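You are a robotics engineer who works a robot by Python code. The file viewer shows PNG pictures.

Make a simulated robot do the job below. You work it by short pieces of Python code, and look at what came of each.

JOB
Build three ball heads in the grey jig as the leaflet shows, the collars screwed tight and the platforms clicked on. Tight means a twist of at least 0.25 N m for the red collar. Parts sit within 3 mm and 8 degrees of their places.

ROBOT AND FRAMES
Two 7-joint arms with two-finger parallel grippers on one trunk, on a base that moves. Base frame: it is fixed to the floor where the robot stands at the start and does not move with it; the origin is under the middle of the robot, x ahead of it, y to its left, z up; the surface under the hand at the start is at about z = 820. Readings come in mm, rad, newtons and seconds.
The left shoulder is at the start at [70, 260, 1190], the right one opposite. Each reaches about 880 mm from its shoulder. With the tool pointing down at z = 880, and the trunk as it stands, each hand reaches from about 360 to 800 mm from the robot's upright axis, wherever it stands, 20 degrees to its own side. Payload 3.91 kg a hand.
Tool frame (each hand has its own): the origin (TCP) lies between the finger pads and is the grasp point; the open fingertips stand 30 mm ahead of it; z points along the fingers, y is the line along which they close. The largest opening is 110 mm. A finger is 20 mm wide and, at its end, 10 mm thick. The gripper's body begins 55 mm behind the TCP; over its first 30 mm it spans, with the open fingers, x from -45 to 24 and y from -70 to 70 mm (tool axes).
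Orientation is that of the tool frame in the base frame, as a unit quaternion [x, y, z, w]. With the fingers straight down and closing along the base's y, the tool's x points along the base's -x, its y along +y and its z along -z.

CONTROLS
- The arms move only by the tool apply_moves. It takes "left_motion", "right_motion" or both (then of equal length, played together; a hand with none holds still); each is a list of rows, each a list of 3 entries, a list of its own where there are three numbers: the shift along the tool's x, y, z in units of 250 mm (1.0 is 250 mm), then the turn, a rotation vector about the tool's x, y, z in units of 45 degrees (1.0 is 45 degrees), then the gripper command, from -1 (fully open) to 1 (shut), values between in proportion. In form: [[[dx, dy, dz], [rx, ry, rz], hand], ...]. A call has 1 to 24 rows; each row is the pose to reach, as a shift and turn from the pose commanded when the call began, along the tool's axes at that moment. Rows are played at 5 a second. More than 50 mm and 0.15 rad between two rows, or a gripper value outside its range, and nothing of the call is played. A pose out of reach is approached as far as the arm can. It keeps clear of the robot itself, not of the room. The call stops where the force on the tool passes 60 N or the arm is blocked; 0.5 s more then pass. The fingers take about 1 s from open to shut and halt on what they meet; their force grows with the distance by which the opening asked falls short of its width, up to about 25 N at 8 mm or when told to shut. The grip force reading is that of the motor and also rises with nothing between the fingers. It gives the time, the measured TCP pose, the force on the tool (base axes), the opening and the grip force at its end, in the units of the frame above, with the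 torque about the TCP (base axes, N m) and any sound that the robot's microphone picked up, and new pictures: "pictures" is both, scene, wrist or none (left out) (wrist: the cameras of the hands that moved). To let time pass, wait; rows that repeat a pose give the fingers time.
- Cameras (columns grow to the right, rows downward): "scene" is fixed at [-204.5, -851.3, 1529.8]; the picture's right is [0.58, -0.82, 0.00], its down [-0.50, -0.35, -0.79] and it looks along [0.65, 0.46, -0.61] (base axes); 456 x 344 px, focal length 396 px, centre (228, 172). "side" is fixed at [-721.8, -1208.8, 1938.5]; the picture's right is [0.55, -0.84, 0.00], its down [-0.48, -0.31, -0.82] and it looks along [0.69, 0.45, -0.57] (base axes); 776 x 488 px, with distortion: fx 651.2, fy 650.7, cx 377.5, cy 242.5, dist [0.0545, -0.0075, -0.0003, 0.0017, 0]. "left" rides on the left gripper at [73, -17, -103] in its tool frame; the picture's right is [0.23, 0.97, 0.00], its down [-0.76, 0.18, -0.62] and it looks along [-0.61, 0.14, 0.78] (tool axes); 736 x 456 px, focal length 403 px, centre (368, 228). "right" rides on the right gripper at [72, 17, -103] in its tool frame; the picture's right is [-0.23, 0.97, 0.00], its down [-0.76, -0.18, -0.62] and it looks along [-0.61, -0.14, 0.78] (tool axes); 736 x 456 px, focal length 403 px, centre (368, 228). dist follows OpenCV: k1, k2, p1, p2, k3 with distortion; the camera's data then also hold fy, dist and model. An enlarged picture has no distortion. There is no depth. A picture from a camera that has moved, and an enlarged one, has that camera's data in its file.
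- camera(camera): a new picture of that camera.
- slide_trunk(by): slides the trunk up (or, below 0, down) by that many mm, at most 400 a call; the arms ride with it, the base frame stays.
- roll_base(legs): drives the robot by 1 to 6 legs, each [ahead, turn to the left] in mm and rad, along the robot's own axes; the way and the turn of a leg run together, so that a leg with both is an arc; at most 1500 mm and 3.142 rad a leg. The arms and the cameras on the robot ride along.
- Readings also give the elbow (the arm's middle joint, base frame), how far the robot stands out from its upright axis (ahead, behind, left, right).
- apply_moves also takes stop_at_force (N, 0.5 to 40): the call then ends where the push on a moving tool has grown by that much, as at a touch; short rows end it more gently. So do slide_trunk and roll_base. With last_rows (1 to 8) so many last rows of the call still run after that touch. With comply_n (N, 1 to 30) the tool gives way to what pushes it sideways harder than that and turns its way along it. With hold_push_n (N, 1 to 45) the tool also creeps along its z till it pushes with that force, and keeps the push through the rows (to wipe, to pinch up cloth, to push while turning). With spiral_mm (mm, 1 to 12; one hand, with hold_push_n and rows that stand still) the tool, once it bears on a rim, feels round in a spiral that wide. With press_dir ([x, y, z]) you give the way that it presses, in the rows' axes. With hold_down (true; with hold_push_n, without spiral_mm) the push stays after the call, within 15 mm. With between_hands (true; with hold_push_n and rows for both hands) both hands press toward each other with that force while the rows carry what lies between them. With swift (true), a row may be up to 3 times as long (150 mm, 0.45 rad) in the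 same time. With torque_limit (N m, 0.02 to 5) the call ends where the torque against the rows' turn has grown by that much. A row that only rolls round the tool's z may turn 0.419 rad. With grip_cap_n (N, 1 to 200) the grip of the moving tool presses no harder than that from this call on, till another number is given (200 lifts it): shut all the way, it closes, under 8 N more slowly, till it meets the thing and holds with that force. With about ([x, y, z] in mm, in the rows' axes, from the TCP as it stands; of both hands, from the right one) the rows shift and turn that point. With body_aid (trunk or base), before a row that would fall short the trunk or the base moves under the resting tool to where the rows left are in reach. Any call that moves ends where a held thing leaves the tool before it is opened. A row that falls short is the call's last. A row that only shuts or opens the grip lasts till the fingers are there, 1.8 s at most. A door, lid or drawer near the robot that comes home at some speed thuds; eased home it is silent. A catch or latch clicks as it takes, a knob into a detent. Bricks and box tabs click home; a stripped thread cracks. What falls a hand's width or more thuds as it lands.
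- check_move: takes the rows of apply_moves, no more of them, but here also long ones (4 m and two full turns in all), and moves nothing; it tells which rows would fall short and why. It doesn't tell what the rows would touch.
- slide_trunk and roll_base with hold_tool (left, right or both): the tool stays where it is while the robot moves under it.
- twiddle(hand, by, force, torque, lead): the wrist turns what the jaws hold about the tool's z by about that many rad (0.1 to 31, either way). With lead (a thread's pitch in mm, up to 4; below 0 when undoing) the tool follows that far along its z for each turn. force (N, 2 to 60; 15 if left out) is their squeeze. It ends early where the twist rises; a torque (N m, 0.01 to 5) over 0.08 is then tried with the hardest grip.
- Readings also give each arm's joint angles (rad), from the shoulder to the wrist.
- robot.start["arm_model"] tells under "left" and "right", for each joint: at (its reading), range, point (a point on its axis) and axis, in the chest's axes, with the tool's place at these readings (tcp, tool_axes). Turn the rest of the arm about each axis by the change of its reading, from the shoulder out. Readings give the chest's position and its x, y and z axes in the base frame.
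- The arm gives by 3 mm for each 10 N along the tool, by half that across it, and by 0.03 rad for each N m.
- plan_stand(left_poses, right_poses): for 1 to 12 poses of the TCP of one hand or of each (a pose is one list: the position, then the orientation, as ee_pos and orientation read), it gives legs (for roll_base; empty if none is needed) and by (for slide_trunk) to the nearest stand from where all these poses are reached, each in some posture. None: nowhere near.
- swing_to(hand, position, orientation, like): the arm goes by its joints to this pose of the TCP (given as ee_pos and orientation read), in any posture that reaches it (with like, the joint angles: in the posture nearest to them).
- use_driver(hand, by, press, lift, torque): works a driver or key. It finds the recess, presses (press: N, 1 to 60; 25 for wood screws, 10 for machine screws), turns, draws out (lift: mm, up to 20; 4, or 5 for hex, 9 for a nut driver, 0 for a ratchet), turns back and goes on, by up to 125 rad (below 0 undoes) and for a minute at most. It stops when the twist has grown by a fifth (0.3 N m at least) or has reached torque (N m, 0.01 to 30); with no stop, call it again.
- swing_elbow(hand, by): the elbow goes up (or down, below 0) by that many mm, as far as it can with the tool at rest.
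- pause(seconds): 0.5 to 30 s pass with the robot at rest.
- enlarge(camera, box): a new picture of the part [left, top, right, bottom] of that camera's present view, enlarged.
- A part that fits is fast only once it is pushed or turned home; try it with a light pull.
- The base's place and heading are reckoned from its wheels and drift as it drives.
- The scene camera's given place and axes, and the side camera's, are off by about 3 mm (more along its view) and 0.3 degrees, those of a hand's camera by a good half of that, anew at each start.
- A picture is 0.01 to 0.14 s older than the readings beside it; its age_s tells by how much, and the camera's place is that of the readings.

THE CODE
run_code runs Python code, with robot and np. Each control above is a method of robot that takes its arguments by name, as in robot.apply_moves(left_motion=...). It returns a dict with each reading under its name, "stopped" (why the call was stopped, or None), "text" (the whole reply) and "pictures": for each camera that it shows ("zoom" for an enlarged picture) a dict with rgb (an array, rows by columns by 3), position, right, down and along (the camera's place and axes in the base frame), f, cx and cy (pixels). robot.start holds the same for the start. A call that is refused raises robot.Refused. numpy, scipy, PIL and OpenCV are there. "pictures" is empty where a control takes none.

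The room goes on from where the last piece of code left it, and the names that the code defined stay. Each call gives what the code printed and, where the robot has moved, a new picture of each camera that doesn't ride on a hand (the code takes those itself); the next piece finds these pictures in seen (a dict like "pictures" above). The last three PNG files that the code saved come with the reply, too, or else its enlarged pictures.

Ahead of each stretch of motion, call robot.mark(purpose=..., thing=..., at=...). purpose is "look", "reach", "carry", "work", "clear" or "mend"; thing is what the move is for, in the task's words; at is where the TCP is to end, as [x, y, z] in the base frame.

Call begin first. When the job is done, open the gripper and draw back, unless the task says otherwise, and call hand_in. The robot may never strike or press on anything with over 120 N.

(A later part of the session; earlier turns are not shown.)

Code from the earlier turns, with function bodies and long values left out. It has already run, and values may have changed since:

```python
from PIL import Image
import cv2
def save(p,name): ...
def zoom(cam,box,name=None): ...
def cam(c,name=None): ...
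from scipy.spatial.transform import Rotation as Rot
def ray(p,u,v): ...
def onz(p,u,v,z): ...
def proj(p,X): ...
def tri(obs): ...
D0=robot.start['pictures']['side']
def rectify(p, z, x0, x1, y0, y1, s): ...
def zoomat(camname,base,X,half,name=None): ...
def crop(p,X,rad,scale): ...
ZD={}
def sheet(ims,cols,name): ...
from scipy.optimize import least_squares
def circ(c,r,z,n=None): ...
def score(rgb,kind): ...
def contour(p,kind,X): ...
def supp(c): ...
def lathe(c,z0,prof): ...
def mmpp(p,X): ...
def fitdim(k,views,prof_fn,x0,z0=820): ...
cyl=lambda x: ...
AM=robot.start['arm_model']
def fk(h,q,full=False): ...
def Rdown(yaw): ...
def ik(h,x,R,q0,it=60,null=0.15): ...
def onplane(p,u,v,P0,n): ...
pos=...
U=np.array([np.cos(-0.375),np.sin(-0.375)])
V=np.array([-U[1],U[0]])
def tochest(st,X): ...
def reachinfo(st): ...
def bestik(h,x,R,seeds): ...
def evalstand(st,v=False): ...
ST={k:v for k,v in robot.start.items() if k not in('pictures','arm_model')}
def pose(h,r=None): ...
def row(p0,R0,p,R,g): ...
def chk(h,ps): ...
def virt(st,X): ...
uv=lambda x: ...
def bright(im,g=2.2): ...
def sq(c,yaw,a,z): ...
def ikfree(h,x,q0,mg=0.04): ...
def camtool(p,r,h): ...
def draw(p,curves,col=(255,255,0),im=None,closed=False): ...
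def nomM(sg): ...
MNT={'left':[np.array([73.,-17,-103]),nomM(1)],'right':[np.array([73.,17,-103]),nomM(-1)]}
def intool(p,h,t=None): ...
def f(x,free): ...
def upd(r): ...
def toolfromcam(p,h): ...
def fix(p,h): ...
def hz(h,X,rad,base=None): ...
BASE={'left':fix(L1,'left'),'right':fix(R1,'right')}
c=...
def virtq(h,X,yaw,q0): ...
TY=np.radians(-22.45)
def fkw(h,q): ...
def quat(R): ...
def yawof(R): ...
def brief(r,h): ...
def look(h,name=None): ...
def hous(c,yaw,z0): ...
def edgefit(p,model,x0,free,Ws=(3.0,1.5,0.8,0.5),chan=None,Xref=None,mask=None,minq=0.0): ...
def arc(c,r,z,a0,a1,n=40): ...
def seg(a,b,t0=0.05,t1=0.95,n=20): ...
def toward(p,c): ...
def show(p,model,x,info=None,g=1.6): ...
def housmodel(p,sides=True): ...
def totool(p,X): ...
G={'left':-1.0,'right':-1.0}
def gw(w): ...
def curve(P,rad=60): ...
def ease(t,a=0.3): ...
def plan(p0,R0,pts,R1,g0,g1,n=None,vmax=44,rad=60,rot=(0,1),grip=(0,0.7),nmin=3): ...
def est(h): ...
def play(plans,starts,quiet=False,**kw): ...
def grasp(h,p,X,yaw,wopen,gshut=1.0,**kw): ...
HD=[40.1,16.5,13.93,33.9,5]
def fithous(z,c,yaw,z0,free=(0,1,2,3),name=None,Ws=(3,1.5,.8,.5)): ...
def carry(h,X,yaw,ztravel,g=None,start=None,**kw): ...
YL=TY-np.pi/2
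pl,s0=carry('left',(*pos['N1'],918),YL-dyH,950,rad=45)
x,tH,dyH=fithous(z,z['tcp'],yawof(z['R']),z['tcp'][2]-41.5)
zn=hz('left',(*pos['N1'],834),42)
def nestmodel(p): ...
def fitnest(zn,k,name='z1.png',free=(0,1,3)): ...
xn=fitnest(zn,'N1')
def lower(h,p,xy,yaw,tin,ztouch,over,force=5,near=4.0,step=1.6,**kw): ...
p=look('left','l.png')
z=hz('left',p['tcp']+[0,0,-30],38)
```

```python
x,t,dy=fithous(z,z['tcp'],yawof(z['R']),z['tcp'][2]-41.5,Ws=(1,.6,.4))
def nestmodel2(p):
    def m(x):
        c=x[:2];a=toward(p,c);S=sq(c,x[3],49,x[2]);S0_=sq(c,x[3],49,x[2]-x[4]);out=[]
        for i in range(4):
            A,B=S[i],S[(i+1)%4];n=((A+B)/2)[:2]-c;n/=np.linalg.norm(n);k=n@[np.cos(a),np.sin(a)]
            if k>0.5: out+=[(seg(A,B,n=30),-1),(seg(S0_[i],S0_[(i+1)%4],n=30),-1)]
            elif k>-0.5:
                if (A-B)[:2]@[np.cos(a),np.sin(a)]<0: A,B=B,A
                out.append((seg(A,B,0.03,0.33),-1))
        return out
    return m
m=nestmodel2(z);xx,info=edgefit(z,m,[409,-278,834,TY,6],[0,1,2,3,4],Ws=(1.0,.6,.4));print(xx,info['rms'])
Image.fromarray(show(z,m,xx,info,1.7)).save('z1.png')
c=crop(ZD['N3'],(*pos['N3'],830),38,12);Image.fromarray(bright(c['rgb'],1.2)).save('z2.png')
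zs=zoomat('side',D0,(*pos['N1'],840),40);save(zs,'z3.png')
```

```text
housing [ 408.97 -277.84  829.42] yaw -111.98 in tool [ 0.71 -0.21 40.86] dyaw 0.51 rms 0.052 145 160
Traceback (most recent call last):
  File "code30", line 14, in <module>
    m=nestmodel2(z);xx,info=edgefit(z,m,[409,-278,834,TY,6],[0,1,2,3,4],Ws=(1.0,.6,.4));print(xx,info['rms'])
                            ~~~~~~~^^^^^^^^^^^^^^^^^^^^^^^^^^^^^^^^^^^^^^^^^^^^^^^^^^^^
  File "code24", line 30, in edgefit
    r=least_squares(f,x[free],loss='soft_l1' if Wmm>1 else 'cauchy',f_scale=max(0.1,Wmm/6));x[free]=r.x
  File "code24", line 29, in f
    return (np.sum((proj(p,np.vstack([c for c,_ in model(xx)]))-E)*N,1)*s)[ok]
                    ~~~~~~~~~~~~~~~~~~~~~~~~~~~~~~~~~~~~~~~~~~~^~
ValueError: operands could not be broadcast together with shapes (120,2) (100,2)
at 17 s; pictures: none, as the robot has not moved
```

```python
def sqedges(p,c,yaw):
    a=toward(p,c);S=sq(c,yaw,2,0);d=np.array([np.cos(a),np.sin(a)]);near=None;sides=[]
    ks=[((S[i]+S[(i+1)%4])/2)[:2]-np.array(c[:2]) for i in range(4)];ks=[k@d for k in ks];i=int(np.argmax(ks))
    return (i,(i+1)%4),[(i,(i-1)%4),((i+1)%4,(i+2)%4)],a
def nestmodel(p,c0,bottom=False):
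    nr,sd,a=sqedges(p,c0,TY)
    def m(x):
        S=sq(x[:2],x[3],49,x[2]);out=[(seg(S[nr[0]],S[nr[1]],n=30),-1)]+[(seg(S[i],S[j],0.03,0.33),-1) for i,j in sd]
        if bottom: B=sq(x[:2],x[3],49,x[2]-x[4]);out.append((seg(B[nr[0]],B[nr[1]],n=30),-1))
        return out
    return m
def fitnest(zn,k,name='z1.png',free=(0,1,3)):
    m=nestmodel(zn,pos[k]);x,info=edgefit(zn,m,[*pos[k],833.8,TY],free,Ws=(2.0,1.0,0.6))
    print('nest',x[:3],np.degrees(x[3]).round(2),round(info['rms'],3),info['n'],info['N'])
    if name: Image.fromarray(show(zn,m,x,info,1.3)).save(name)
    return x
def housmodel(p,c0,yaw0):
    nr,sd,a=sqedges(p,c0,yaw0)
    def m(x):
        c=x[:2];S=sq(c,x[3],x[4],x[2]+x[8])
        return [(arc(c,x[5],x[2]+x[7],a+np.radians(100),a+np.radians(260),50),1),(arc(c,x[6],x[2]+x[7],a-np.radians(60),a+np.radians(60),40),1),(seg(S[nr[0]],S[nr[1]],n=30),1)]+[(seg(S[i],S[j],0.04,0.4),1) for i,j in sd]
    return m
def fithous(z,c,yaw,z0,free=(0,1,2,3),name=None,Ws=(3,1.5,.8,.5)):
    m=housmodel(z,c,yaw);x,info=edgefit(z,m,[c[0],c[1],z0,yaw]+HD,free,Ws=Ws)
    t=totool(z,x[:3]);dy=(x[3]-yawof(z['R'])+np.pi/4)%(np.pi/2)-np.pi/4
    print('housing',x[:3],'yaw',np.degrees(x[3]).round(2),'in tool',t,'dyaw',np.degrees(dy).round(2),'rms',round(info['rms'],3),info['n'],info['N'])
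    if name: Image.fromarray(show(z,m,x,info,2.0)).save(name)
    return x,t,dy
A=onz(z,243,35,834);B=onz(z,551,105,834);print(A,B,np.linalg.norm(A-B))
for zz_ in(834,835,836):print(zz_,np.linalg.norm(onz(z,243,35,zz_)-onz(z,551,105,zz_)))
for hh in(5,6,7,8): print(hh,proj(z,A-[0,0,hh]),proj(z,B-[0,0,hh]))
c=crop(ZD['N3'],(*pos['N3'],830),38,12);Image.fromarray(bright(c['rgb'],1.2)).save('z2.png')
zs=zoomat('side',D0,(*pos['N1'],840),40);save(zs,'z3.png')
```

```text
[ 395.28 -246.38  834.  ] [ 440.82 -265.04  834.  ] 49.21207070275566
834 49.21207070275566
835 48.853118112671176
836 48.4941655225866
5 [246.63  24.44] [546.19  93.05]
6 [247.33  22.4 ] [545.26  90.73]
7 [248.02  20.38] [544.34  88.44]
8 [248.71  18.38] [543.43  86.18]
at 17 s; pictures: z2.png, z3.png
```

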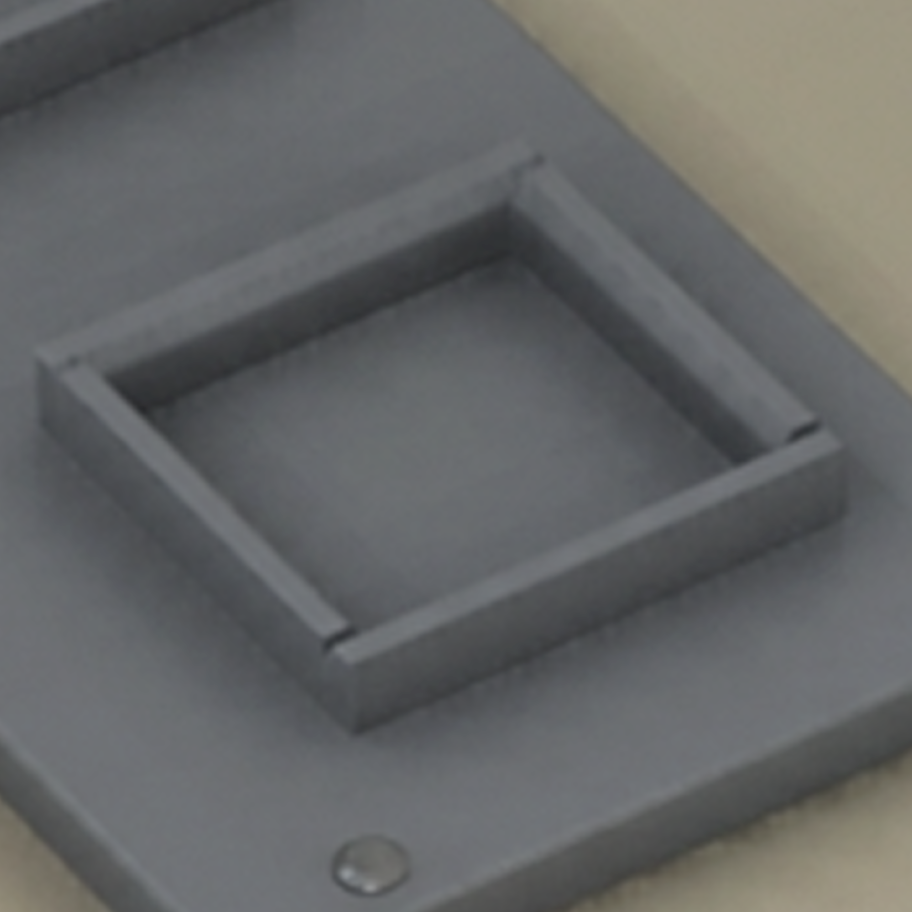

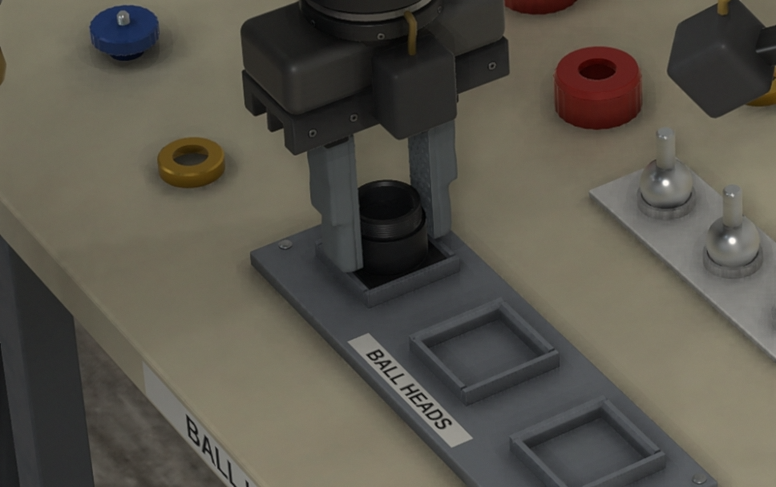

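```python
def setgrip(h,w,quiet=False,**kw):
    x0,R0=pose(h);return play({h:[(x0,R0,gw(w))]},{h:(x0,R0)},quiet=quiet,**kw)
robot.mark(purpose='clear',thing='black housing 1',at=[409,-278,871])
r=setgrip('left',56)
p=look('left');print(p['tcp'])
z=hz('left',p['tcp']+[0,0,-30],38)
x,t,dy=fithous(z,z['tcp'],yawof(z['R']),z['tcp'][2]-43,Ws=(1.5,1,.6,.4),name='z1.png')
m=nestmodel(z,pos['N1']);xx,info=edgefit(z,m,[408.8,-278.4,834.4,TY],[0,1,2,3],Ws=(1.0,.6,.4));print(xx,info['rms'],totool(z,xx[:3]))
Image.fromarray(show(z,m,xx,info,1.7)).save('z2.png')
```

```text
t=18.2 left pos=[ 408.6 -278.   870.3] yaw=-112.7 lean=[0. 0.] F=[0.0, -0.1, -0.2] T=[-0.05, -0.01, -0.03] open=56.3 gf=0.1 q=[1.703, 0.028, -1.969, 2.271, -1.18, -0.147, 2.517] chestz=1191.3 stopped=None
   extra: {'left_mean force': [0.01, 0.0, 0.39], 'right_mean force': [0.32, -0.13, -0.11], "left joints allow a turn about the tool's z of": [5.411, -0.349]}
[ 411.24 -278.41  869.96]
housing [ 411.64 -274.94  832.58] yaw -112.52 in tool [ 3.34 -0.96 37.38] dyaw 0.05 rms 0.049 120 160
[ 409.72 -276.52  837.88   -0.39] 0.03070266554931251 [ 1.15 -2.13 32.08]
at 18 s; pictures: scene, side, z1.png, z2.png
```

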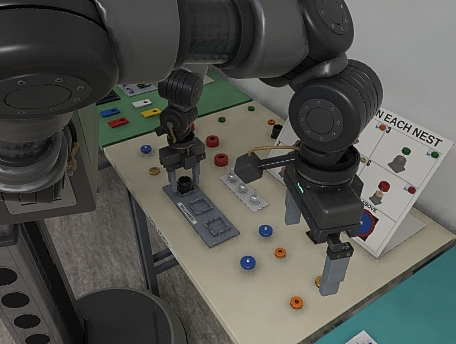

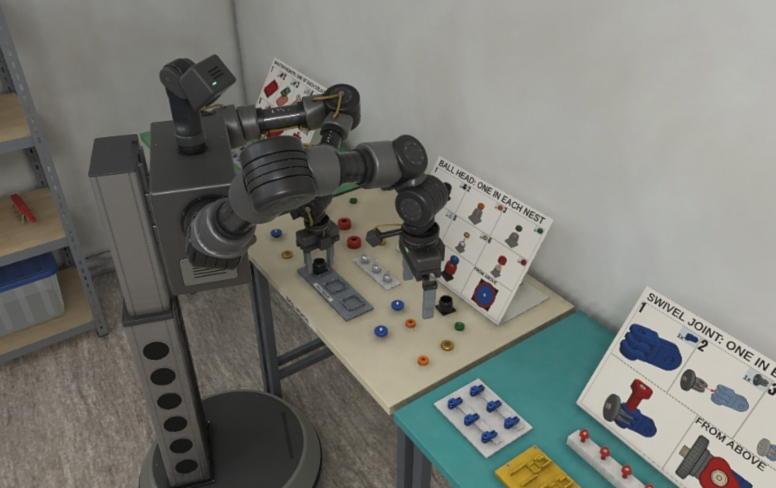

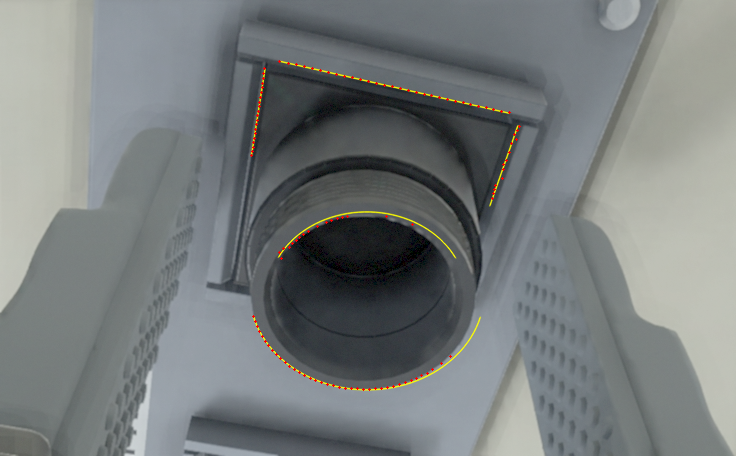

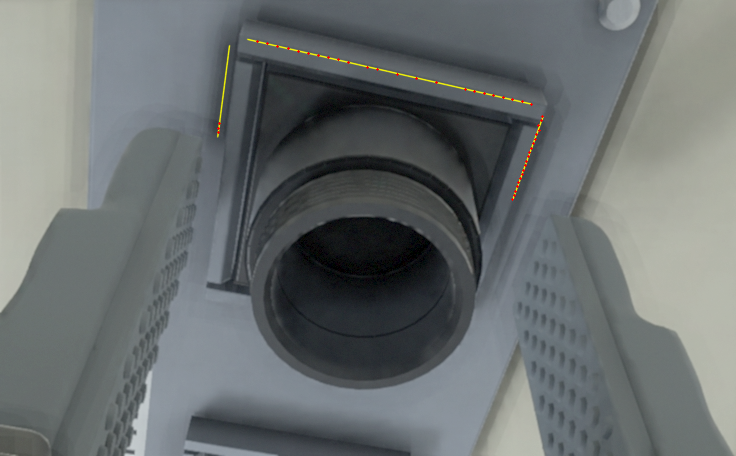

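```python
EST={}
def rmean(A,B,k): return A@Rot.from_rotvec(k*Rot.from_matrix(A.T@B).as_rotvec()).as_matrix()
def fuse(h,x,R,vm=0.8):
    x0,R0,v=EST[h];k=v/(v+vm);EST[h]=(x0+k*(x-x0),rmean(R0,R,k),v*(1-k))
def reset(h): x,R=pose(h);EST[h]=(x,R,0.6)
FUSED={}
def setpose(p,h):
    x,R,_=EST[h];q=dict(p);q['position']=x+R@MNT[h][0];M=R@MNT[h][1];q['right'],q['down'],q['along']=M.T;q['tcp']=x;q['R']=R;q['hand']=h;return q
def look(h,name=None):
    p=cam(h,name)
    if FUSED.get(h)!=ST['time_s']: fuse(h,*toolfromcam(p,h),1.0);FUSED[h]=ST['time_s']
    BASE[h]=setpose(p,h);return BASE[h]
def hz(h,X,rad):
    base=BASE[h];d=np.dot(np.array(X)-base['position'],base['along']);half=max(rad*base['f']/d,38)
    return setpose(zoomat(h,base,X,half),h)
def est(h): look(h);return EST[h][:2]
def play(plans,starts,quiet=False,**kw):
    n=max(len(v) for v in plans.values());plans={h:v+[v[-1]]*(n-len(v)) for h,v in plans.items()};starts=dict(starts);i=0
    special=any(k in kw for k in('hold_push_n','comply_n','spiral_mm'))
    while i<n:
        m={h+'_motion':[row(*starts[h],*w) for w in v[i:i+24]] for h,v in plans.items()}
        r=upd(robot.apply_moves(**m,**kw))
        for h,v in plans.items():
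            w=v[i:i+24][-1];x0,R0=starts[h];x,R,va=EST[h]
            xn=x+R@(R0.T@(w[0]-x0));Rn=R@R0.T@w[1];d=np.linalg.norm(w[0]-x0)
            EST[h]=(xn,Rn,va+0.02+min(0.35,d/500));xm,Rm=pose(h)
            if r['stopped'] or special or np.linalg.norm(xm-xn)>4:
                if not(r['stopped'] or special): print('!!',h,'off by',xm-xn)
                if r['stopped'] and np.linalg.norm((xm-xn)[:2])<3 and not special: EST[h]=(np.r_[xn[:2],xm[2]],Rn,0.5)
                else: reset(h)
            else: fuse(h,xm,Rm,0.6)
            starts[h]=w[:2];G[h]=w[2]
        if r['stopped']: break
        i+=24
    if not quiet:
        for h in plans: brief(r,h)
    return r
def brief(r,h):
    x,R=pose(h,r)
    print(f"t={r['time_s']} {h} pos={x} yaw={np.degrees(yawof(R)):.1f} lean={np.degrees(R[:2,2])} F={r.get(h+'_mean force',r[h+'_wrist_force'])} T={r[h+'_torque']} open={r[h+'_opening']} gf={r[h+'_grasp_force']} q={r[h+'_joint angles']} stopped={(r['stopped'] or '')[:90]}")
    known=('stopped','text','pictures','time_s','trunk travel left (down, up)','robot x, y, heading','stands out','chest position','chest axes')
    ex={k:v for k,v in r.items() if k not in known and 'joints allow' not in k and not k.startswith('stopped in') and not any(k==a+'_'+b for a in('left','right') for b in('ee_pos','orientation','wrist_force','torque','opening','grasp_force','joint angles','elbow','mean force'))}
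    if ex: print('   extra:',ex)
def setgrip(h,w,quiet=False,**kw):
    x0,R0=EST[h][:2];return play({h:[(x0,R0,gw(w))]},{h:(x0,R0)},quiet=quiet,**kw)
def coarse(p,model,x0,rng=5,step=0.4,chan=None):
    img=chan(p['rgb']) if chan else np.sqrt(p['rgb'].astype(np.float32)/255).mean(2)
    x0=np.array(x0,float);cs=model(x0);P=np.vstack([c for c,_ in cs]);s=mmpp(p,P.mean(0))
    img=cv2.GaussianBlur(img.astype(np.float32),(0,0),0.3/s);gy,gx=np.gradient(img);N=[];PO=[]
    for c,po in cs:
        q=proj(p,c);t=np.gradient(q,axis=0);t/=np.linalg.norm(t,axis=1)[:,None]+1e-9;n=np.c_[t[:,1],-t[:,0]]
        n*=np.sign(np.sum(n*(q-proj(p,np.r_[x0[:2],c[:,2].mean()]))));N.append(n);PO.append(np.full(len(q),po))
    N=np.vstack(N);PO=np.concatenate(PO);best=(-1e9,0,0)
    for dx in np.arange(-rng,rng+.01,step):
        for dy in np.arange(-rng,rng+.01,step):
            q=proj(p,P+[dx,dy,0]);u=np.clip(np.round(q[:,0]).astype(int),0,img.shape[1]-1);v=np.clip(np.round(q[:,1]).astype(int),0,img.shape[0]-1)
            g=gx[v,u]*N[:,0]+gy[v,u]*N[:,1];g=np.where(PO==0,np.abs(g),g*PO);sc=np.mean(np.sign(g)*np.sqrt(np.abs(g)))
            if sc>best[0]: best=(sc,dx,dy)
    x0[:2]+=best[1:];return x0
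def rimmodel(p,c0,far=(95,265),near=60):
    a=toward(p,c0)
    def m(x): return [(arc(x[:2],HD[1],x[2],a+np.radians(far[0]),a+np.radians(far[1]),60),1),(arc(x[:2],HD[2],x[2],a-np.radians(near),a+np.radians(near),40),1)]
    return m
EST['left']=(np.array([409.0,-278.4,870.3]),Rdown(np.radians(-112.65)),0.2);reset('right')
look('left');z=hz('left',EST['left'][0]+[0,0,-30],38)
m=rimmodel(z,pos['N1']);x=coarse(z,m,[409,-278,863]);x,info=edgefit(z,m,x,[0,1,2],Ws=(.8,.5,.4));print('rim',x,totool(z,x),info['rms'])
im=show(z,m,x,info,1.7)
C4=np.array([[239,36],[547,105],[207,287]])
for zz_ in(833,834,835,836): Q=np.array([onz(z,*c_,zz_) for c_ in C4]);print(zz_,np.linalg.norm(Q[1]-Q[0]),np.linalg.norm(Q[2]-Q[0]),(Q[1]+Q[2])/2)
Image.fromarray(im).save('z1.png')
zs=zoomat('side',D0,(*pos['N1'],845),40);c=crop(zs,(*pos['N1'],845),40,10);Image.fromarray(bright(c['rgb'],1.6)).save('z2.png')
```

```text
rim [ 408.72 -277.66  863.1 ] [ 0.43 -0.89  7.14] 0.06171504203364955
833 49.64747239467645 46.773714460040814 [ 408.96 -277.45  833.  ]
834 49.28783832190953 46.43489718257741 [ 409.06 -276.93  834.  ]
835 48.92820424914251 46.096079905114 [ 409.15 -276.41  835.  ]
836 48.568570176375545 45.75726262765059 [ 409.25 -275.89  836.  ]
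at 18 s; pictures: z1.png, z2.png
```

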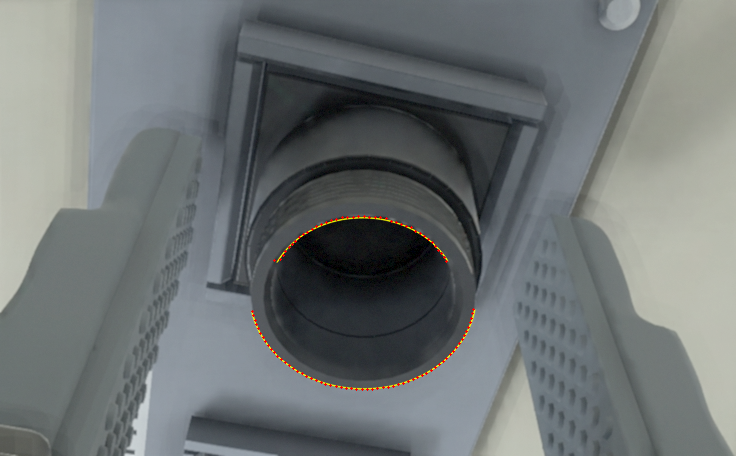

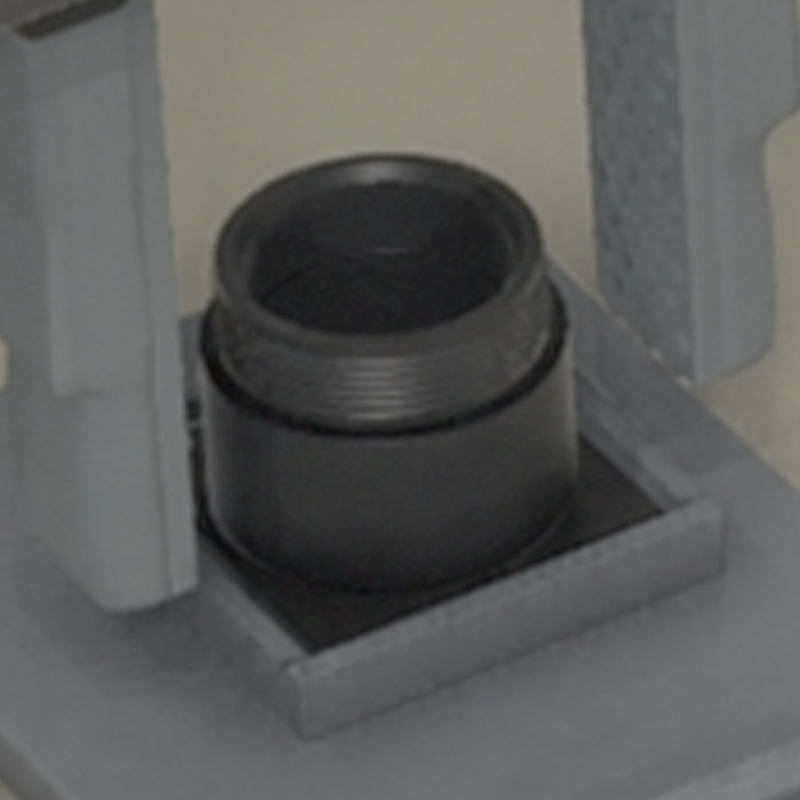

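```python
def W(u,v,z): return np.r_[u*U+v*V,z]
def transit(h,X,yaw,ztravel,g=None,via=(),**kw):
    x0,R0=est(h);X=np.array(X,float)
    pts=[np.r_[x0[:2],max(ztravel,x0[2])]]+[np.array(v,float) for v in via]+[np.r_[X[:2],max(ztravel,X[2])],X]
    pts=[p for i,p in enumerate(pts) if np.linalg.norm(p-([x0]+pts)[i])>1]
    kw.setdefault('rad',45);kw.setdefault('rot',(0.15,0.95));kw.setdefault('grip',(0.25,0.8))
    return plan(x0,R0,pts,Rdown(yaw),G[h],G[h] if g is None else gw(g),**kw),(x0,R0)
def check(plans,starts):
    n=max(len(v) for v in plans.values());plans={h:v+[v[-1]]*(n-len(v)) for h,v in plans.items()}
    idx=list(range(n)) if n<=24 else sorted(set(np.linspace(0,n-1,24).round().astype(int)))
    r=robot.check_move(**{h+'_motion':[row(*starts[h],*v[i]) for i in idx] for h,v in plans.items()})
    d=min(np.linalg.norm((a[0]-b[0])[:2]) for a,b in zip(plans['left'],plans['right'])) if len(plans)==2 else None
    print('check:',n,'rows;',r['text'],'; min hand gap',d);return 'short' not in r['text'] or 'no row' in r['text']
yB2=np.radians(-66);yB3=np.radians(61.2)
plL,sL=transit('left',(*pos['B2'],930),yB2,945,g=60,via=[W(700,-15,945)])
plR,sR=transit('right',(*pos['B3'],930),yB3,930,g=60,rot=(0,0.95),grip=(0,0.8))
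x0,R0=sR;plR=plan(x0,R0,[np.r_[pos['B3'],1000],np.r_[pos['B3'],930]],Rdown(yB3),-1,gw(60),rad=120,n=max(len(plL),17),rot=(0,0.95))
print(len(plL),len(plR));check({'left':plL,'right':plR},{'left':sL,'right':sR})
```

```text
16 17
check: 17 rows; right hand would fall short: row 10, 11, 12, 13, 14, 15, 16, 17 (row 10: joint 2, 5 at its end (1 is at the shoulder); short by 33.0 mm and 0.122 rad; another posture of the arm reaches the last pose; with body_aid the robot looks for a place from which the rows are in reach) ; min hand gap 450.5039189530139
at 18 s; pictures: scene, side
```

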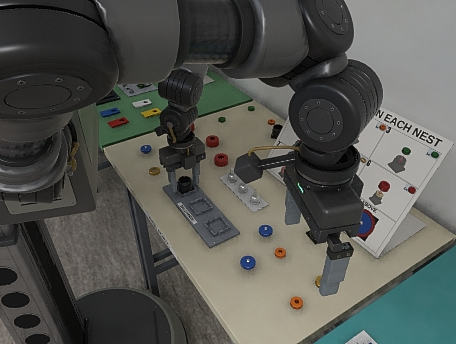

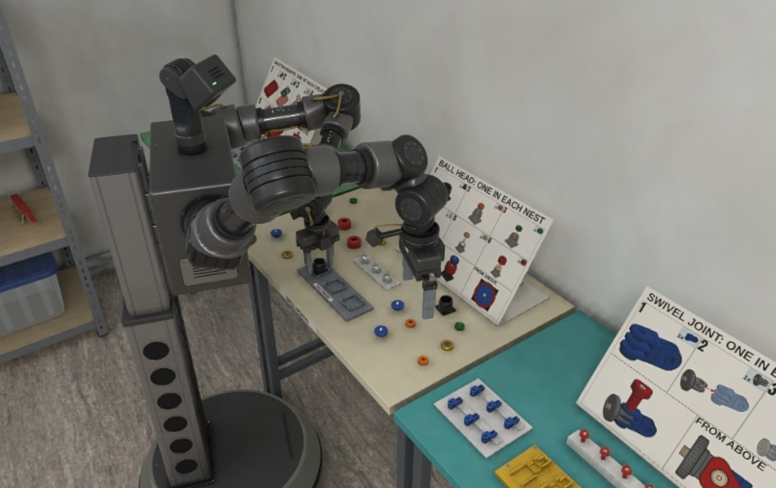

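```python
q0=np.array(ST['right_joint angles'])
for seed in([1.8,0.3,-2.0,1.3,-1.25,0.2,0.8],[1.95,0.4,-2.2,1.3,-1.2,0.4,0.8]):
  q1,e_,m_,el=virtq('right',(*pos['B3'],945),yB3,seed);print(q1,e_,m_)
for s in np.linspace(0,1,11):
    p,R,P=fkw('right',q0+(q1-q0)*s)
    print(p,uv(p),'tilt',np.degrees(np.arccos(min(1,-R[2,2]))).round(1),'elbow',P[3],uv(P[3]))
```

```text
[ 1.83  0.24 -2.06  1.3  -1.22  0.35  0.84] 1.6077746776921858e-13 0.24885631294866117
[ 1.83  0.24 -2.06  1.3  -1.22  0.35  0.84] 2.2737367544323206e-13 0.24919728106470385
[ 138.44 -741.26 1160.6 ] [ 400.33 -639.04] tilt 0.1 elbow [ -75.41 -607.78 1459.11] [ 152.44 -593.16]
[  62.7  -779.36 1138.71] [ 343.81 -702.24] tilt 10.2 elbow [-163.39 -611.33 1411.76] [  71.87 -628.69]
[  18.47 -793.94 1081.2 ] [ 307.98 -732.  ] tilt 20.2 elbow [-221.31 -618.94 1339.97] [  20.77 -656.99]
[  20.37 -790.34 1006.12] [ 308.43 -727.96] tilt 29.7 elbow [-241.47 -633.99 1257.45] [   7.53 -678.38]
[  67.38 -771.92  935.21] [ 345.43 -693.6 ] tilt 38.0 elbow [-222.27 -656.34 1180.01] [  33.57 -692.14]
[ 145.03 -740.9   884.48] [ 406.32 -636.29] tilt 43.7 elbow [-168.32 -682.28 1122.16] [  93.28 -696.51]
[ 232.84 -701.34  859.2 ] [ 473.54 -567.32] tilt 45.5 elbow [ -89.24 -705.45 1094.2 ] [ 175.35 -689.11]
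[ 313.24 -661.45  855.53] [ 533.74 -500.76] tilt 42.1 elbow [   2.41 -718.39 1100.26] [ 265.37 -667.58]
[ 377.66 -632.99  867.42] [ 583.26 -450.67] tilt 33.2 elbow [  93.65 -714.23 1137.95] [ 348.74 -630.3 ]
[ 427.02 -626.67  894.42] [ 626.88 -426.72] tilt 18.8 elbow [ 173.33 -688.28 1199.23] [ 413.39 -576.96]
[ 466.98 -645.5   945.01] [ 670.96 -429.6 ] tilt 0.0 elbow [ 233.84 -638.95 1272.43] [ 451.62 -508.9 ]
at 18 s; pictures: none, as the robot has not moved
```

```python
def preview(h,q0,q1):
    P=np.array([fkw(h,q0+(q1-q0)*s)[0] for s in np.linspace(0,1,21)]);a,b=P[0],P[-1];d=(b-a)/np.linalg.norm(b-a)
    dev=np.linalg.norm(np.cross(P-a,d),axis=1).max();return round(dev),round(min(a[2],b[2])-P[:,2].min()),round(P[:,2].min()),round(max(uv(p)[0] for p in P))
for X in(W(600,-450,1060),W(640,-440,1010),W(520,-520,1060),W(450,-580,1060)):
    for sd in([1.8,0.3,-2.0,1.3,-1.25,0.2,0.8],):
        x=np.array(ST['chest axes']);c=np.array(ST['chest position'])
        for q1f in(1.3,1.6,1.9,2.2):
            rg=np.array(AM['right']['range'])
            def f(q):
                p,R=fk('right',np.r_[q1f,q]);return np.r_[p-x@(X-c),300*Rot.from_matrix(R@(x@Rdown(yB3)).T).as_rotvec()]
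            s_=least_squares(f,sd[1:],bounds=(rg[1:,0]+.03,rg[1:,1]-.03));q1=np.r_[q1f,s_.x]
            print(X,q1,round(np.linalg.norm(s_.fun),1),preview('right',q0,q1))
```

```text
[ 393.48 -638.49 1060.  ] [ 1.3   0.8  -1.1   1.9  -1.44 -0.11  0.8 ] 170.9 (186, 29, 931, 582)
[ 393.48 -638.49 1060.  ] [ 1.6   0.67 -1.43  1.77 -1.44  0.05  0.89] 113.9 (192, 51, 934, 599)
[ 393.48 -638.49 1060.  ] [ 1.9   0.5  -1.76  1.65 -1.44  0.29  0.93] 37.8 (191, 87, 944, 604)
[ 393.48 -638.49 1060.  ] [ 2.2   0.37 -2.23  1.67 -1.11  0.54  1.01] 0.0 (183, 107, 953, 600)
[ 434.36 -643.84 1010.  ] [ 1.3   0.64 -1.17  1.67 -1.44 -0.21  0.71] 145.2 (215, 35, 886, 629)
[ 434.36 -643.84 1010.  ] [ 1.6   0.51 -1.53  1.54 -1.44  0.02  0.81] 80.2 (218, 61, 893, 640)
[ 434.36 -643.84 1010.  ] [ 1.9   0.35 -1.9   1.44 -1.4   0.33  0.85] 0.0 (214, 101, 909, 640)
[ 434.36 -643.84 1010.  ] [ 2.2   0.18 -2.54  1.59 -0.72  0.6   1.14] 4.5 (197, 99, 914, 637)
[ 293.4  -674.33 1060.  ] [ 1.3   1.08 -1.07  2.08 -1.44  0.    0.74] 155.4 (166, 13, 960, 496)
[ 293.4  -674.33 1060.  ] [ 1.6   0.95 -1.42  1.98 -1.44  0.08  0.83] 114.4 (178, 31, 955, 519)
[ 293.4  -674.33 1060.  ] [ 1.9   0.8  -1.75  1.9  -1.44  0.24  0.89] 54.9 (182, 61, 958, 528)
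[ 293.4  -674.33 1060.  ] [ 2.2   0.67 -2.11  1.88 -1.31  0.42  0.9 ] 0.0 (177, 92, 968, 520)
[ 206.29 -704.52 1060.  ] [ 1.3   1.32 -1.06  2.17 -1.44  0.07  0.63] 139.5 (153, 4, 981, 423)
[ 206.29 -704.52 1060.  ] [ 1.6   1.2  -1.4   2.09 -1.44  0.1   0.69] 115.3 (172, 16, 971, 449)
[ 206.29 -704.52 1060.  ] [ 1.9   1.05 -1.75  2.02 -1.44  0.2   0.76] 75.1 (182, 40, 964, 465)
[ 206.29 -704.52 1060.  ] [ 2.2   0.92 -2.06  1.98 -1.44  0.35  0.77] 14.1 (182, 76, 973, 456)
at 18 s; pictures: none, as the robot has not moved
```

```python
robot.mark(purpose='reach',thing='black housing 3',at=[467,-645.5,863])
X=W(600,-450,1060)
try:
    r=upd(robot.swing_to(hand='right',position=[float(v) for v in X],orientation=quat(Rdown(yB3)),like=[2.15,0.39,-2.15,1.66,-1.18,0.5,1.0]))
    brief(r,'right');brief(r,'left');reset('right')
except robot.Refused as ex_: print('refused',ex_)
```

```text
t=23.4 right pos=[ 393.5 -638.3 1058.7] yaw=61.2 lean=[-0.04 -0.16] F=[0.2, -0.1, 0.7] T=[-0.03, -0.01, -0.02] open=110.1 gf=0.0 q=[2.142, 0.398, -2.107, 1.646, -1.241, 0.496, 0.965] stopped=
t=23.4 left pos=[ 408.6 -278.   870.4] yaw=-112.7 lean=[0. 0.] F=[0.5, 0.1, -0.7] T=[-0.02, 0.02, -0.01] open=56.3 gf=0.1 q=[1.705, 0.028, -1.967, 2.272, -1.182, -0.143, 2.519] stopped=
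at 23 s; pictures: scene, side
```

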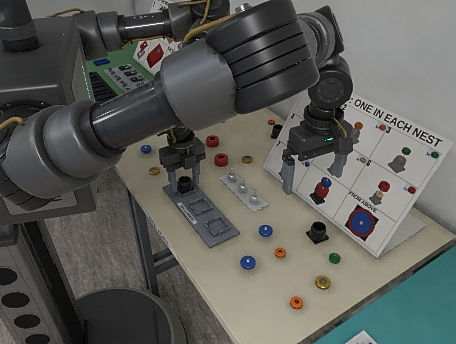

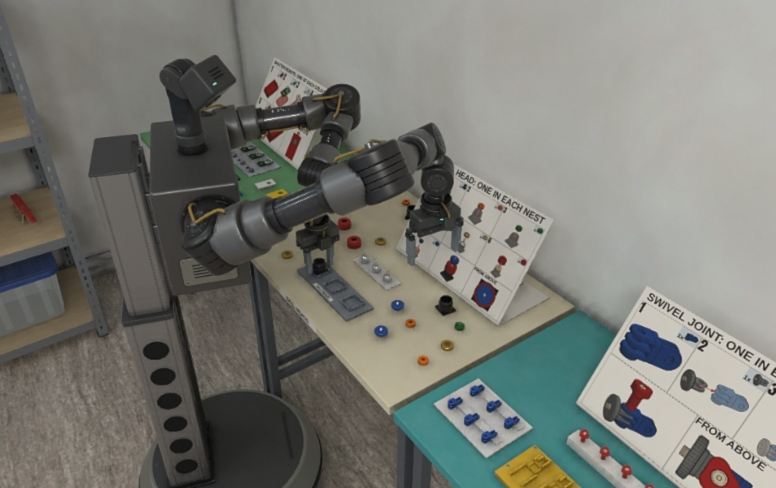

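```python
def both(plL,sL,plR,sR,chk=True,**kw):
    plans={'left':plL,'right':plR};starts={'left':sL,'right':sR}
    if chk and not check(plans,starts): print('NOT PLAYED');return None
    return play(plans,starts,**kw)
def check(plans,starts):
    n=max(len(v) for v in plans.values());plans={h:v+[v[-1]]*(n-len(v)) for h,v in plans.items()}
    idx=list(range(n)) if n<=24 else sorted(set(np.linspace(0,n-1,24).round().astype(int)))
    r=robot.check_move(**{h+'_motion':[row(*starts[h],*v[i]) for i in idx] for h,v in plans.items()})
    P={h:([w[0] for w in plans[h]] if h in plans else [EST[h][0]]*n) for h in('left','right')}
    d=min(np.linalg.norm((a-b)[:2]) for a,b in zip(P['left'],P['right']))
    print('check:',n,'rows;',r['text'],'; min hand gap',round(d));return 'would fall short' not in r['text'] and d>200
plL,sL=transit('left',(*pos['B2'],930),yB2,945,g=60,via=[W(700,-15,945)])
sR=est('right');plR=plan(*sR,[np.r_[pos['B3'],980],np.r_[pos['B3'],930]],Rdown(yB3),-1,gw(60),rad=80,n=len(plL))
robot.mark(purpose='reach',thing='black housings 2 and 3',at=[805,-344,863])
r=both(plL,sL,plR,sR)
def seehous(h,k,yaw,name):
    look(h);z=hz(h,(*pos[k],838),38);m=housmodel(z,pos[k],yaw)
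    x=coarse(z,m,[*pos[k],820,yaw]+HD,rng=8,step=0.5)
    x,t,dy=fithous(z,x[:2],yaw,820,free=(0,1,3),Ws=(2,1,.6))
    x,t,dy=fithous(z,x[:2],x[3],820,name=name,Ws=(.8,.5));return z,x
if r:
    zL,xL=seehous('left','B2',yB2,'z1.png');zR,xR=seehous('right','B3',yB3,'z2.png')
```

```text
check: 16 rows; every row is in reach ; min hand gap 361
t=27.1 left pos=[ 802.9 -344.8  930.1] yaw=-66.3 lean=[-0.1   0.06] F=[-0.4, 0.3, 0.2] T=[0.02, 0.01, 0.03] open=59.7 gf=0.0 q=[1.761, 0.279, -2.157, 0.944, -1.234, 0.457, 1.827] stopped=
t=27.1 right pos=[ 467.4 -644.8  930.2] yaw=61.2 lean=[-0.13  0.45] F=[-1.0, 0.3, -0.5] T=[0.02, -0.03, 0.04] open=59.6 gf=0.0 q=[1.841, 0.211, -2.168, 1.307, -1.112, 0.398, 0.885] stopped=
housing [ 805.22 -347.16  820.  ] yaw -69.63 in tool [ -3.18   0.14 109.8 ] dyaw -3.47 rms 0.035 155 160
housing [ 805.18 -347.11  820.15] yaw -69.64 in tool [ -3.13   0.12 109.66] dyaw -3.48 rms 0.035 159 160
housing [ 462.16 -648.89  820.  ] yaw 60.64 in tool [  6.2    2.3  109.89] dyaw -0.52 rms 0.026 157 160
housing [ 462.2  -648.85  819.86] yaw 60.63 in tool [  6.15   2.29 110.03] dyaw -0.53 rms 0.027 155 160
at 27 s; pictures: scene, side, z1.png, z2.png
```

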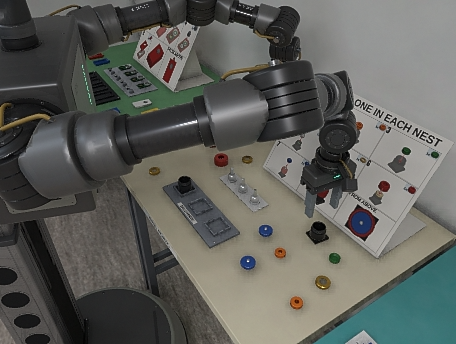

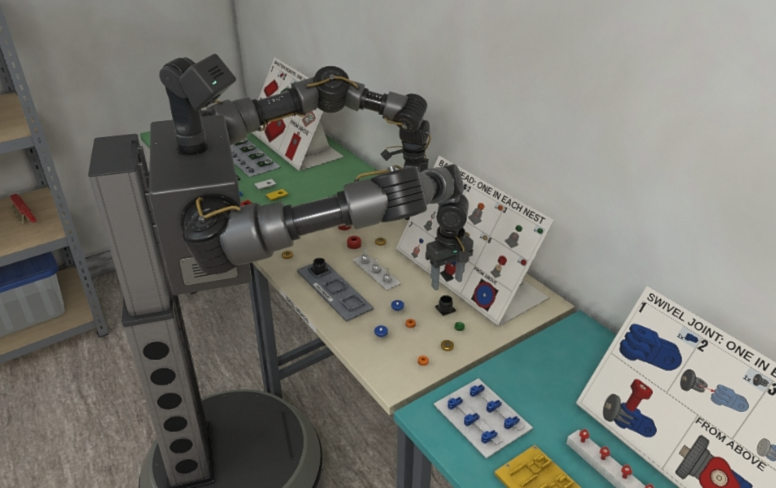

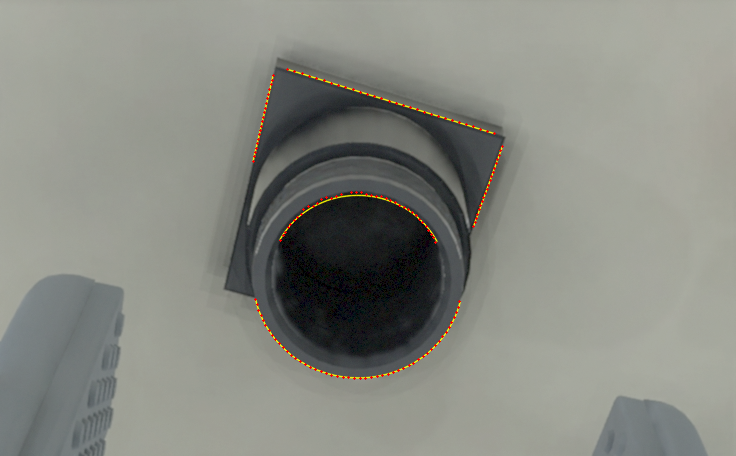

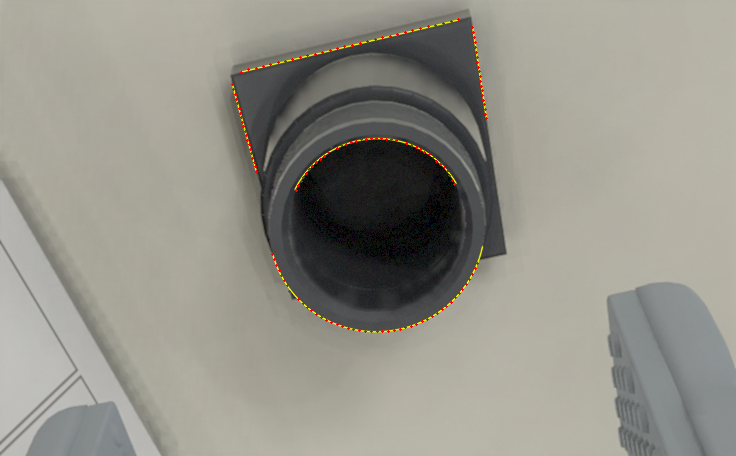

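```python
def graspplan(h,X,yaw,wopen,gshut=1.0,n=None):
    x0,R0=EST[h][:2];X=np.array(X,float);dz=x0[2]-X[2]
    pl=plan(x0,R0,[X+[0,0,dz*0.55],X],Rdown(yaw),G[h],gw(wopen),vmax=20,rot=(0,0.7),grip=(0,0.5),nmin=4,n=n)
    pl.append((X,Rdown(yaw),gshut));return pl,(x0,R0)
robot.mark(purpose='reach',thing='black housings 2 and 3',at=[805,-347,863])
plL,sL=graspplan('left',[*xL[:2],863.5],xL[3],56,n=5);plR,sR=graspplan('right',[*xR[:2],863.5],xR[3],56,n=5)
r=both(plL,sL,plR,sR)
def heldhous(h,name=None):
    p=look(h);z=hz(h,p['tcp']+[0,0,-25],36);return fithous(z,z['tcp'],yawof(z['R']),z['tcp'][2]-43,name=name,Ws=(2,1,.6,.4))
_,tL,dyL=heldhous('left');_,tR,dyR=heldhous('right','z2.png')
assert 34<r['left_opening']<38 and abs(dyL)<0.1
robot.mark(purpose='carry',thing='black housing 2 to the middle nest',at=[*map(float,pos['N2']),871])
pl,s0=transit('left',(*pos['N2'],920),YL-dyL,955,via=[W(700,-15,955)])
if check({'left':pl},{'left':s0}):
    r=play({'left':pl},{'left':s0})
    _,tL,dyL=heldhous('left')
    zn=hz('left',(*pos['N2'],834),42)
    pos['N2']=tuple(coarse(zn,nestmodel(zn,pos['N2']),[*pos['N2'],834,TY],rng=2.5,step=0.25)[:2]);xn=fitnest(zn,'N2')
```

```text
check: 6 rows; every row is in reach ; min hand gap 452
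t=29.4 left pos=[ 807.8 -349.4  863.5] yaw=-69.5 lean=[ 0.06 -0.32] F=[0.3, -0.7, 0.1] T=[0.01, 0.04, 0.01] open=35.8 gf=25.1 q=[1.635, 0.243, -2.185, 0.834, -1.14, 0.436, 1.754] stopped=
t=29.4 right pos=[ 465.3 -648.6  865.2] yaw=60.7 lean=[ 0.06 -0.1 ] F=[0.4, 0.4, 0.5] T=[0.01, 0.01, 0.0] open=35.8 gf=24.5 q=[1.728, 0.204, -2.206, 1.269, -1.028, 0.318, 0.89] stopped=
housing [ 806.3  -347.63  819.84] yaw -69.36 in tool [ 0.73  0.07 43.86] dyaw 0.21 rms 0.078 102 160
housing [ 463.04 -650.01  821.19] yaw 60.44 in tool [ 1.24 -0.21 43.16] dyaw -0.17 rms 0.054 155 160
check: 18 rows; every row is in reach ; min hand gap 305
t=31.3 left pos=[ 752.7 -325.1  951.3] yaw=-75.5 lean=[0.32 0.04] F=[-0.7, -0.2, -1.0] T=[0.04, 0.0, 0.02] open=0.0 gf=19.7 q=[1.847, 0.41, -2.07, 1.351, -1.246, 0.321, 1.909] stopped=stopped in row 8 (left hand): the held thing left the tool; the commanded pose is now the 
housing [ 753.53 -324.07  908.6 ] yaw -74.17 in tool [ 0.86  0.44 42.52] dyaw 1.25 rms 0.195 101 160
Traceback (most recent call last):
  File "code39", line 18, in <module>
    zn=hz('left',(*pos['N2'],834),42)
  File "code33", line 16, in hz
    return setpose(zoomat(h,base,X,half),h)
                   ~~~~~~^^^^^^^^^^^^^^^
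  File "code7", line 8, in zoomat
    return zoom(camname,[int(round(b)) for b in box],name)
  File "code2", line 3, in zoom
    z=robot.enlarge(camera=cam,box=box)['pictures']['zoom']
      ~~~~~~~~~~~~~^^^^^^^^^^^^^^^^^^^^
Refused: -547 is not a number from 0 to 736
at 31 s; pictures: scene, side, z2.png
```

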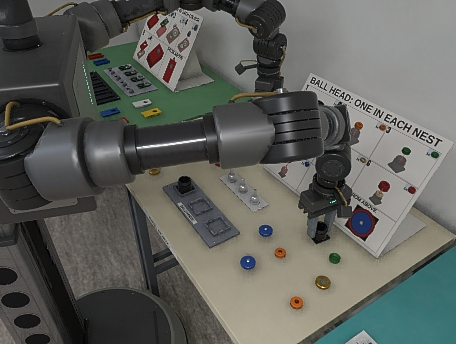

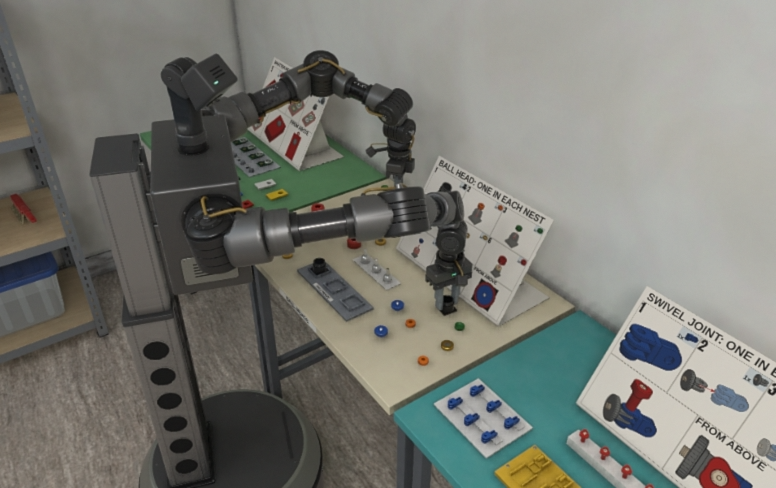

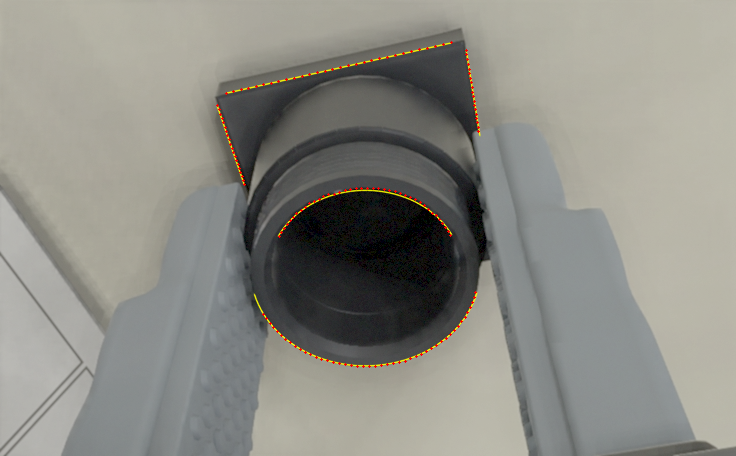

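```python
print(r['text'])
for w in pl[:9]: print(w[0],round(w[2],2))
look('left','l.png')
zoom('side',[340,150,450,250],'z1.png');zoom('scene',[215,70,325,170],'z2.png')
```

```text
time_s: 31.3
left_ee_pos: [752.7, -325.1, 951.3]
left_orientation: [0.612, 0.791, 0.002, 0.002]
left_wrist_force: [-0.7, -0.2, -1.0]
left_torque: [0.04, 0.0, 0.02]
left_opening: 0.0
left_grasp_force: 19.7
left_joint angles: [1.847, 0.41, -2.07, 1.351, -1.246, 0.321, 1.909]
left_elbow: [691.1, -97.2, 1277.5]
right_ee_pos: [466.0, -649.1, 863.9]
right_orientation: [-0.505, 0.863, 0.0, 0.001]
right_wrist_force: [0.1, 0.7, 0.4]
right_torque: [-0.03, 0.02, -0.01]
right_opening: 35.8
right_grasp_force: 25.2
right_joint angles: [1.728, 0.206, -2.206, 1.272, -1.028, 0.316, 0.892]
right_elbow: [245.3, -634.0, 1233.6]
left joints allow a turn about the tool's z of: [5.061, -1.047]
trunk travel left (down, up): [-700.0, 240.0]
robot x, y, heading: [121.0, -108.6, -0.725]
stands out: [676.0, 284.0, 468.0, 396.0]
chest position: [123.9, -110.0, 1193.2]
chest axes: [[0.7479, -0.6638, -0.0022], [0.6638, 0.7479, 0.0006], [0.0012, -0.0019, 1.0]]
stopped in row 8 (left hand): the held thing left the tool; the commanded pose is now the measured one
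[ 806.47 -348.25  867.73] 1.0
[ 806.47 -348.25  879.81] 1.0
[ 806.47 -348.25  899.94] 1.0
[ 803.46 -346.79  927.7 ] 1.0
[ 779.13 -334.99  950.05] 1.0
[ 741.02 -316.5   955.  ] 1.0
[ 701.89 -297.52  955.  ] 1.0
[ 661.43 -282.08  955.  ] 1.0
[ 618.13 -282.23  955.  ] 1.0
at 31 s; pictures: l.png, z1.png, z2.png
```

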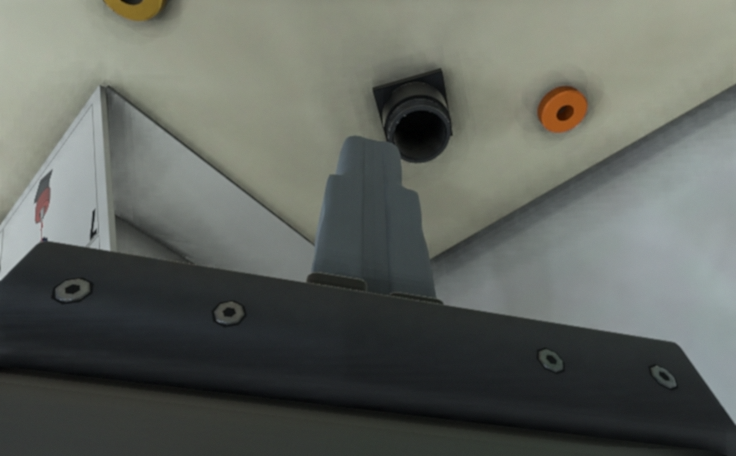

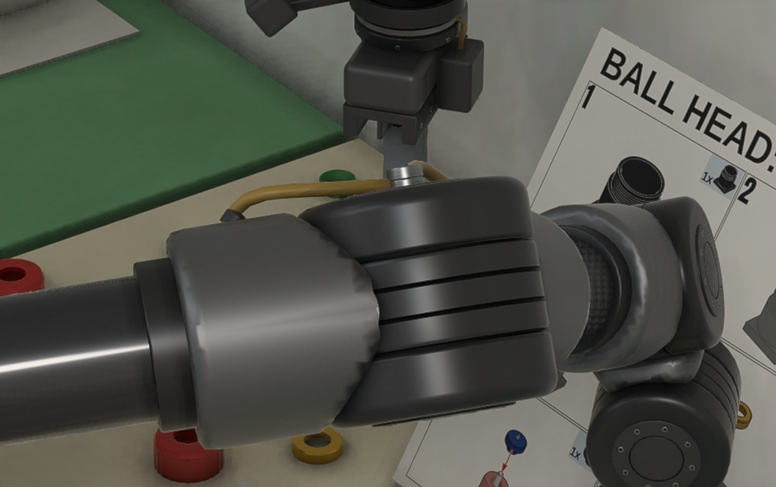

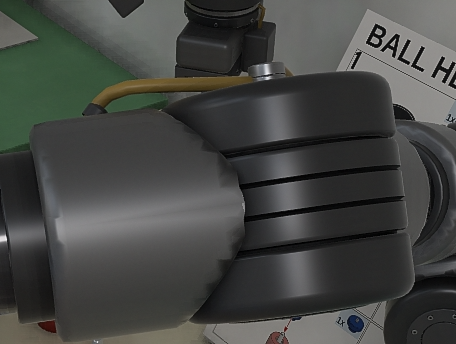

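```python
p=BASE['left'];c0=onz(p,418,134,854);print(c0)
z=hz('left',(*c0[:2],838),40)
A=onz(p,373,89,825);B=onz(p,441,71,825);d=B-A;y0=np.arctan2(d[1],d[0])-np.pi/2;print(np.linalg.norm(d),np.degrees(y0))
m=housmodel(z,c0,y0);x=coarse(z,m,[*c0[:2],820,y0]+HD,rng=4,step=0.4)
xL,t,dy=fithous(z,x[:2],y0,820,free=(0,1,3),Ws=(2,1,.6),name='z1.png')
look('right');_,tR,dyR=heldhous('right')
```

```text
[ 787.01 -330.86  854.  ]
38.61750853568861 -47.6045329107613
housing [ 788.19 -331.48  820.  ] yaw -46.54 in tool [-14.95  31.6  131.32] dyaw 28.88 rms 0.054 149 160
housing [ 463.31 -650.02  821.03] yaw 60.37 in tool [ 1.24 -0.21 43.12] dyaw -0.22 rms 0.058 156 160
at 31 s; pictures: z1.png
```

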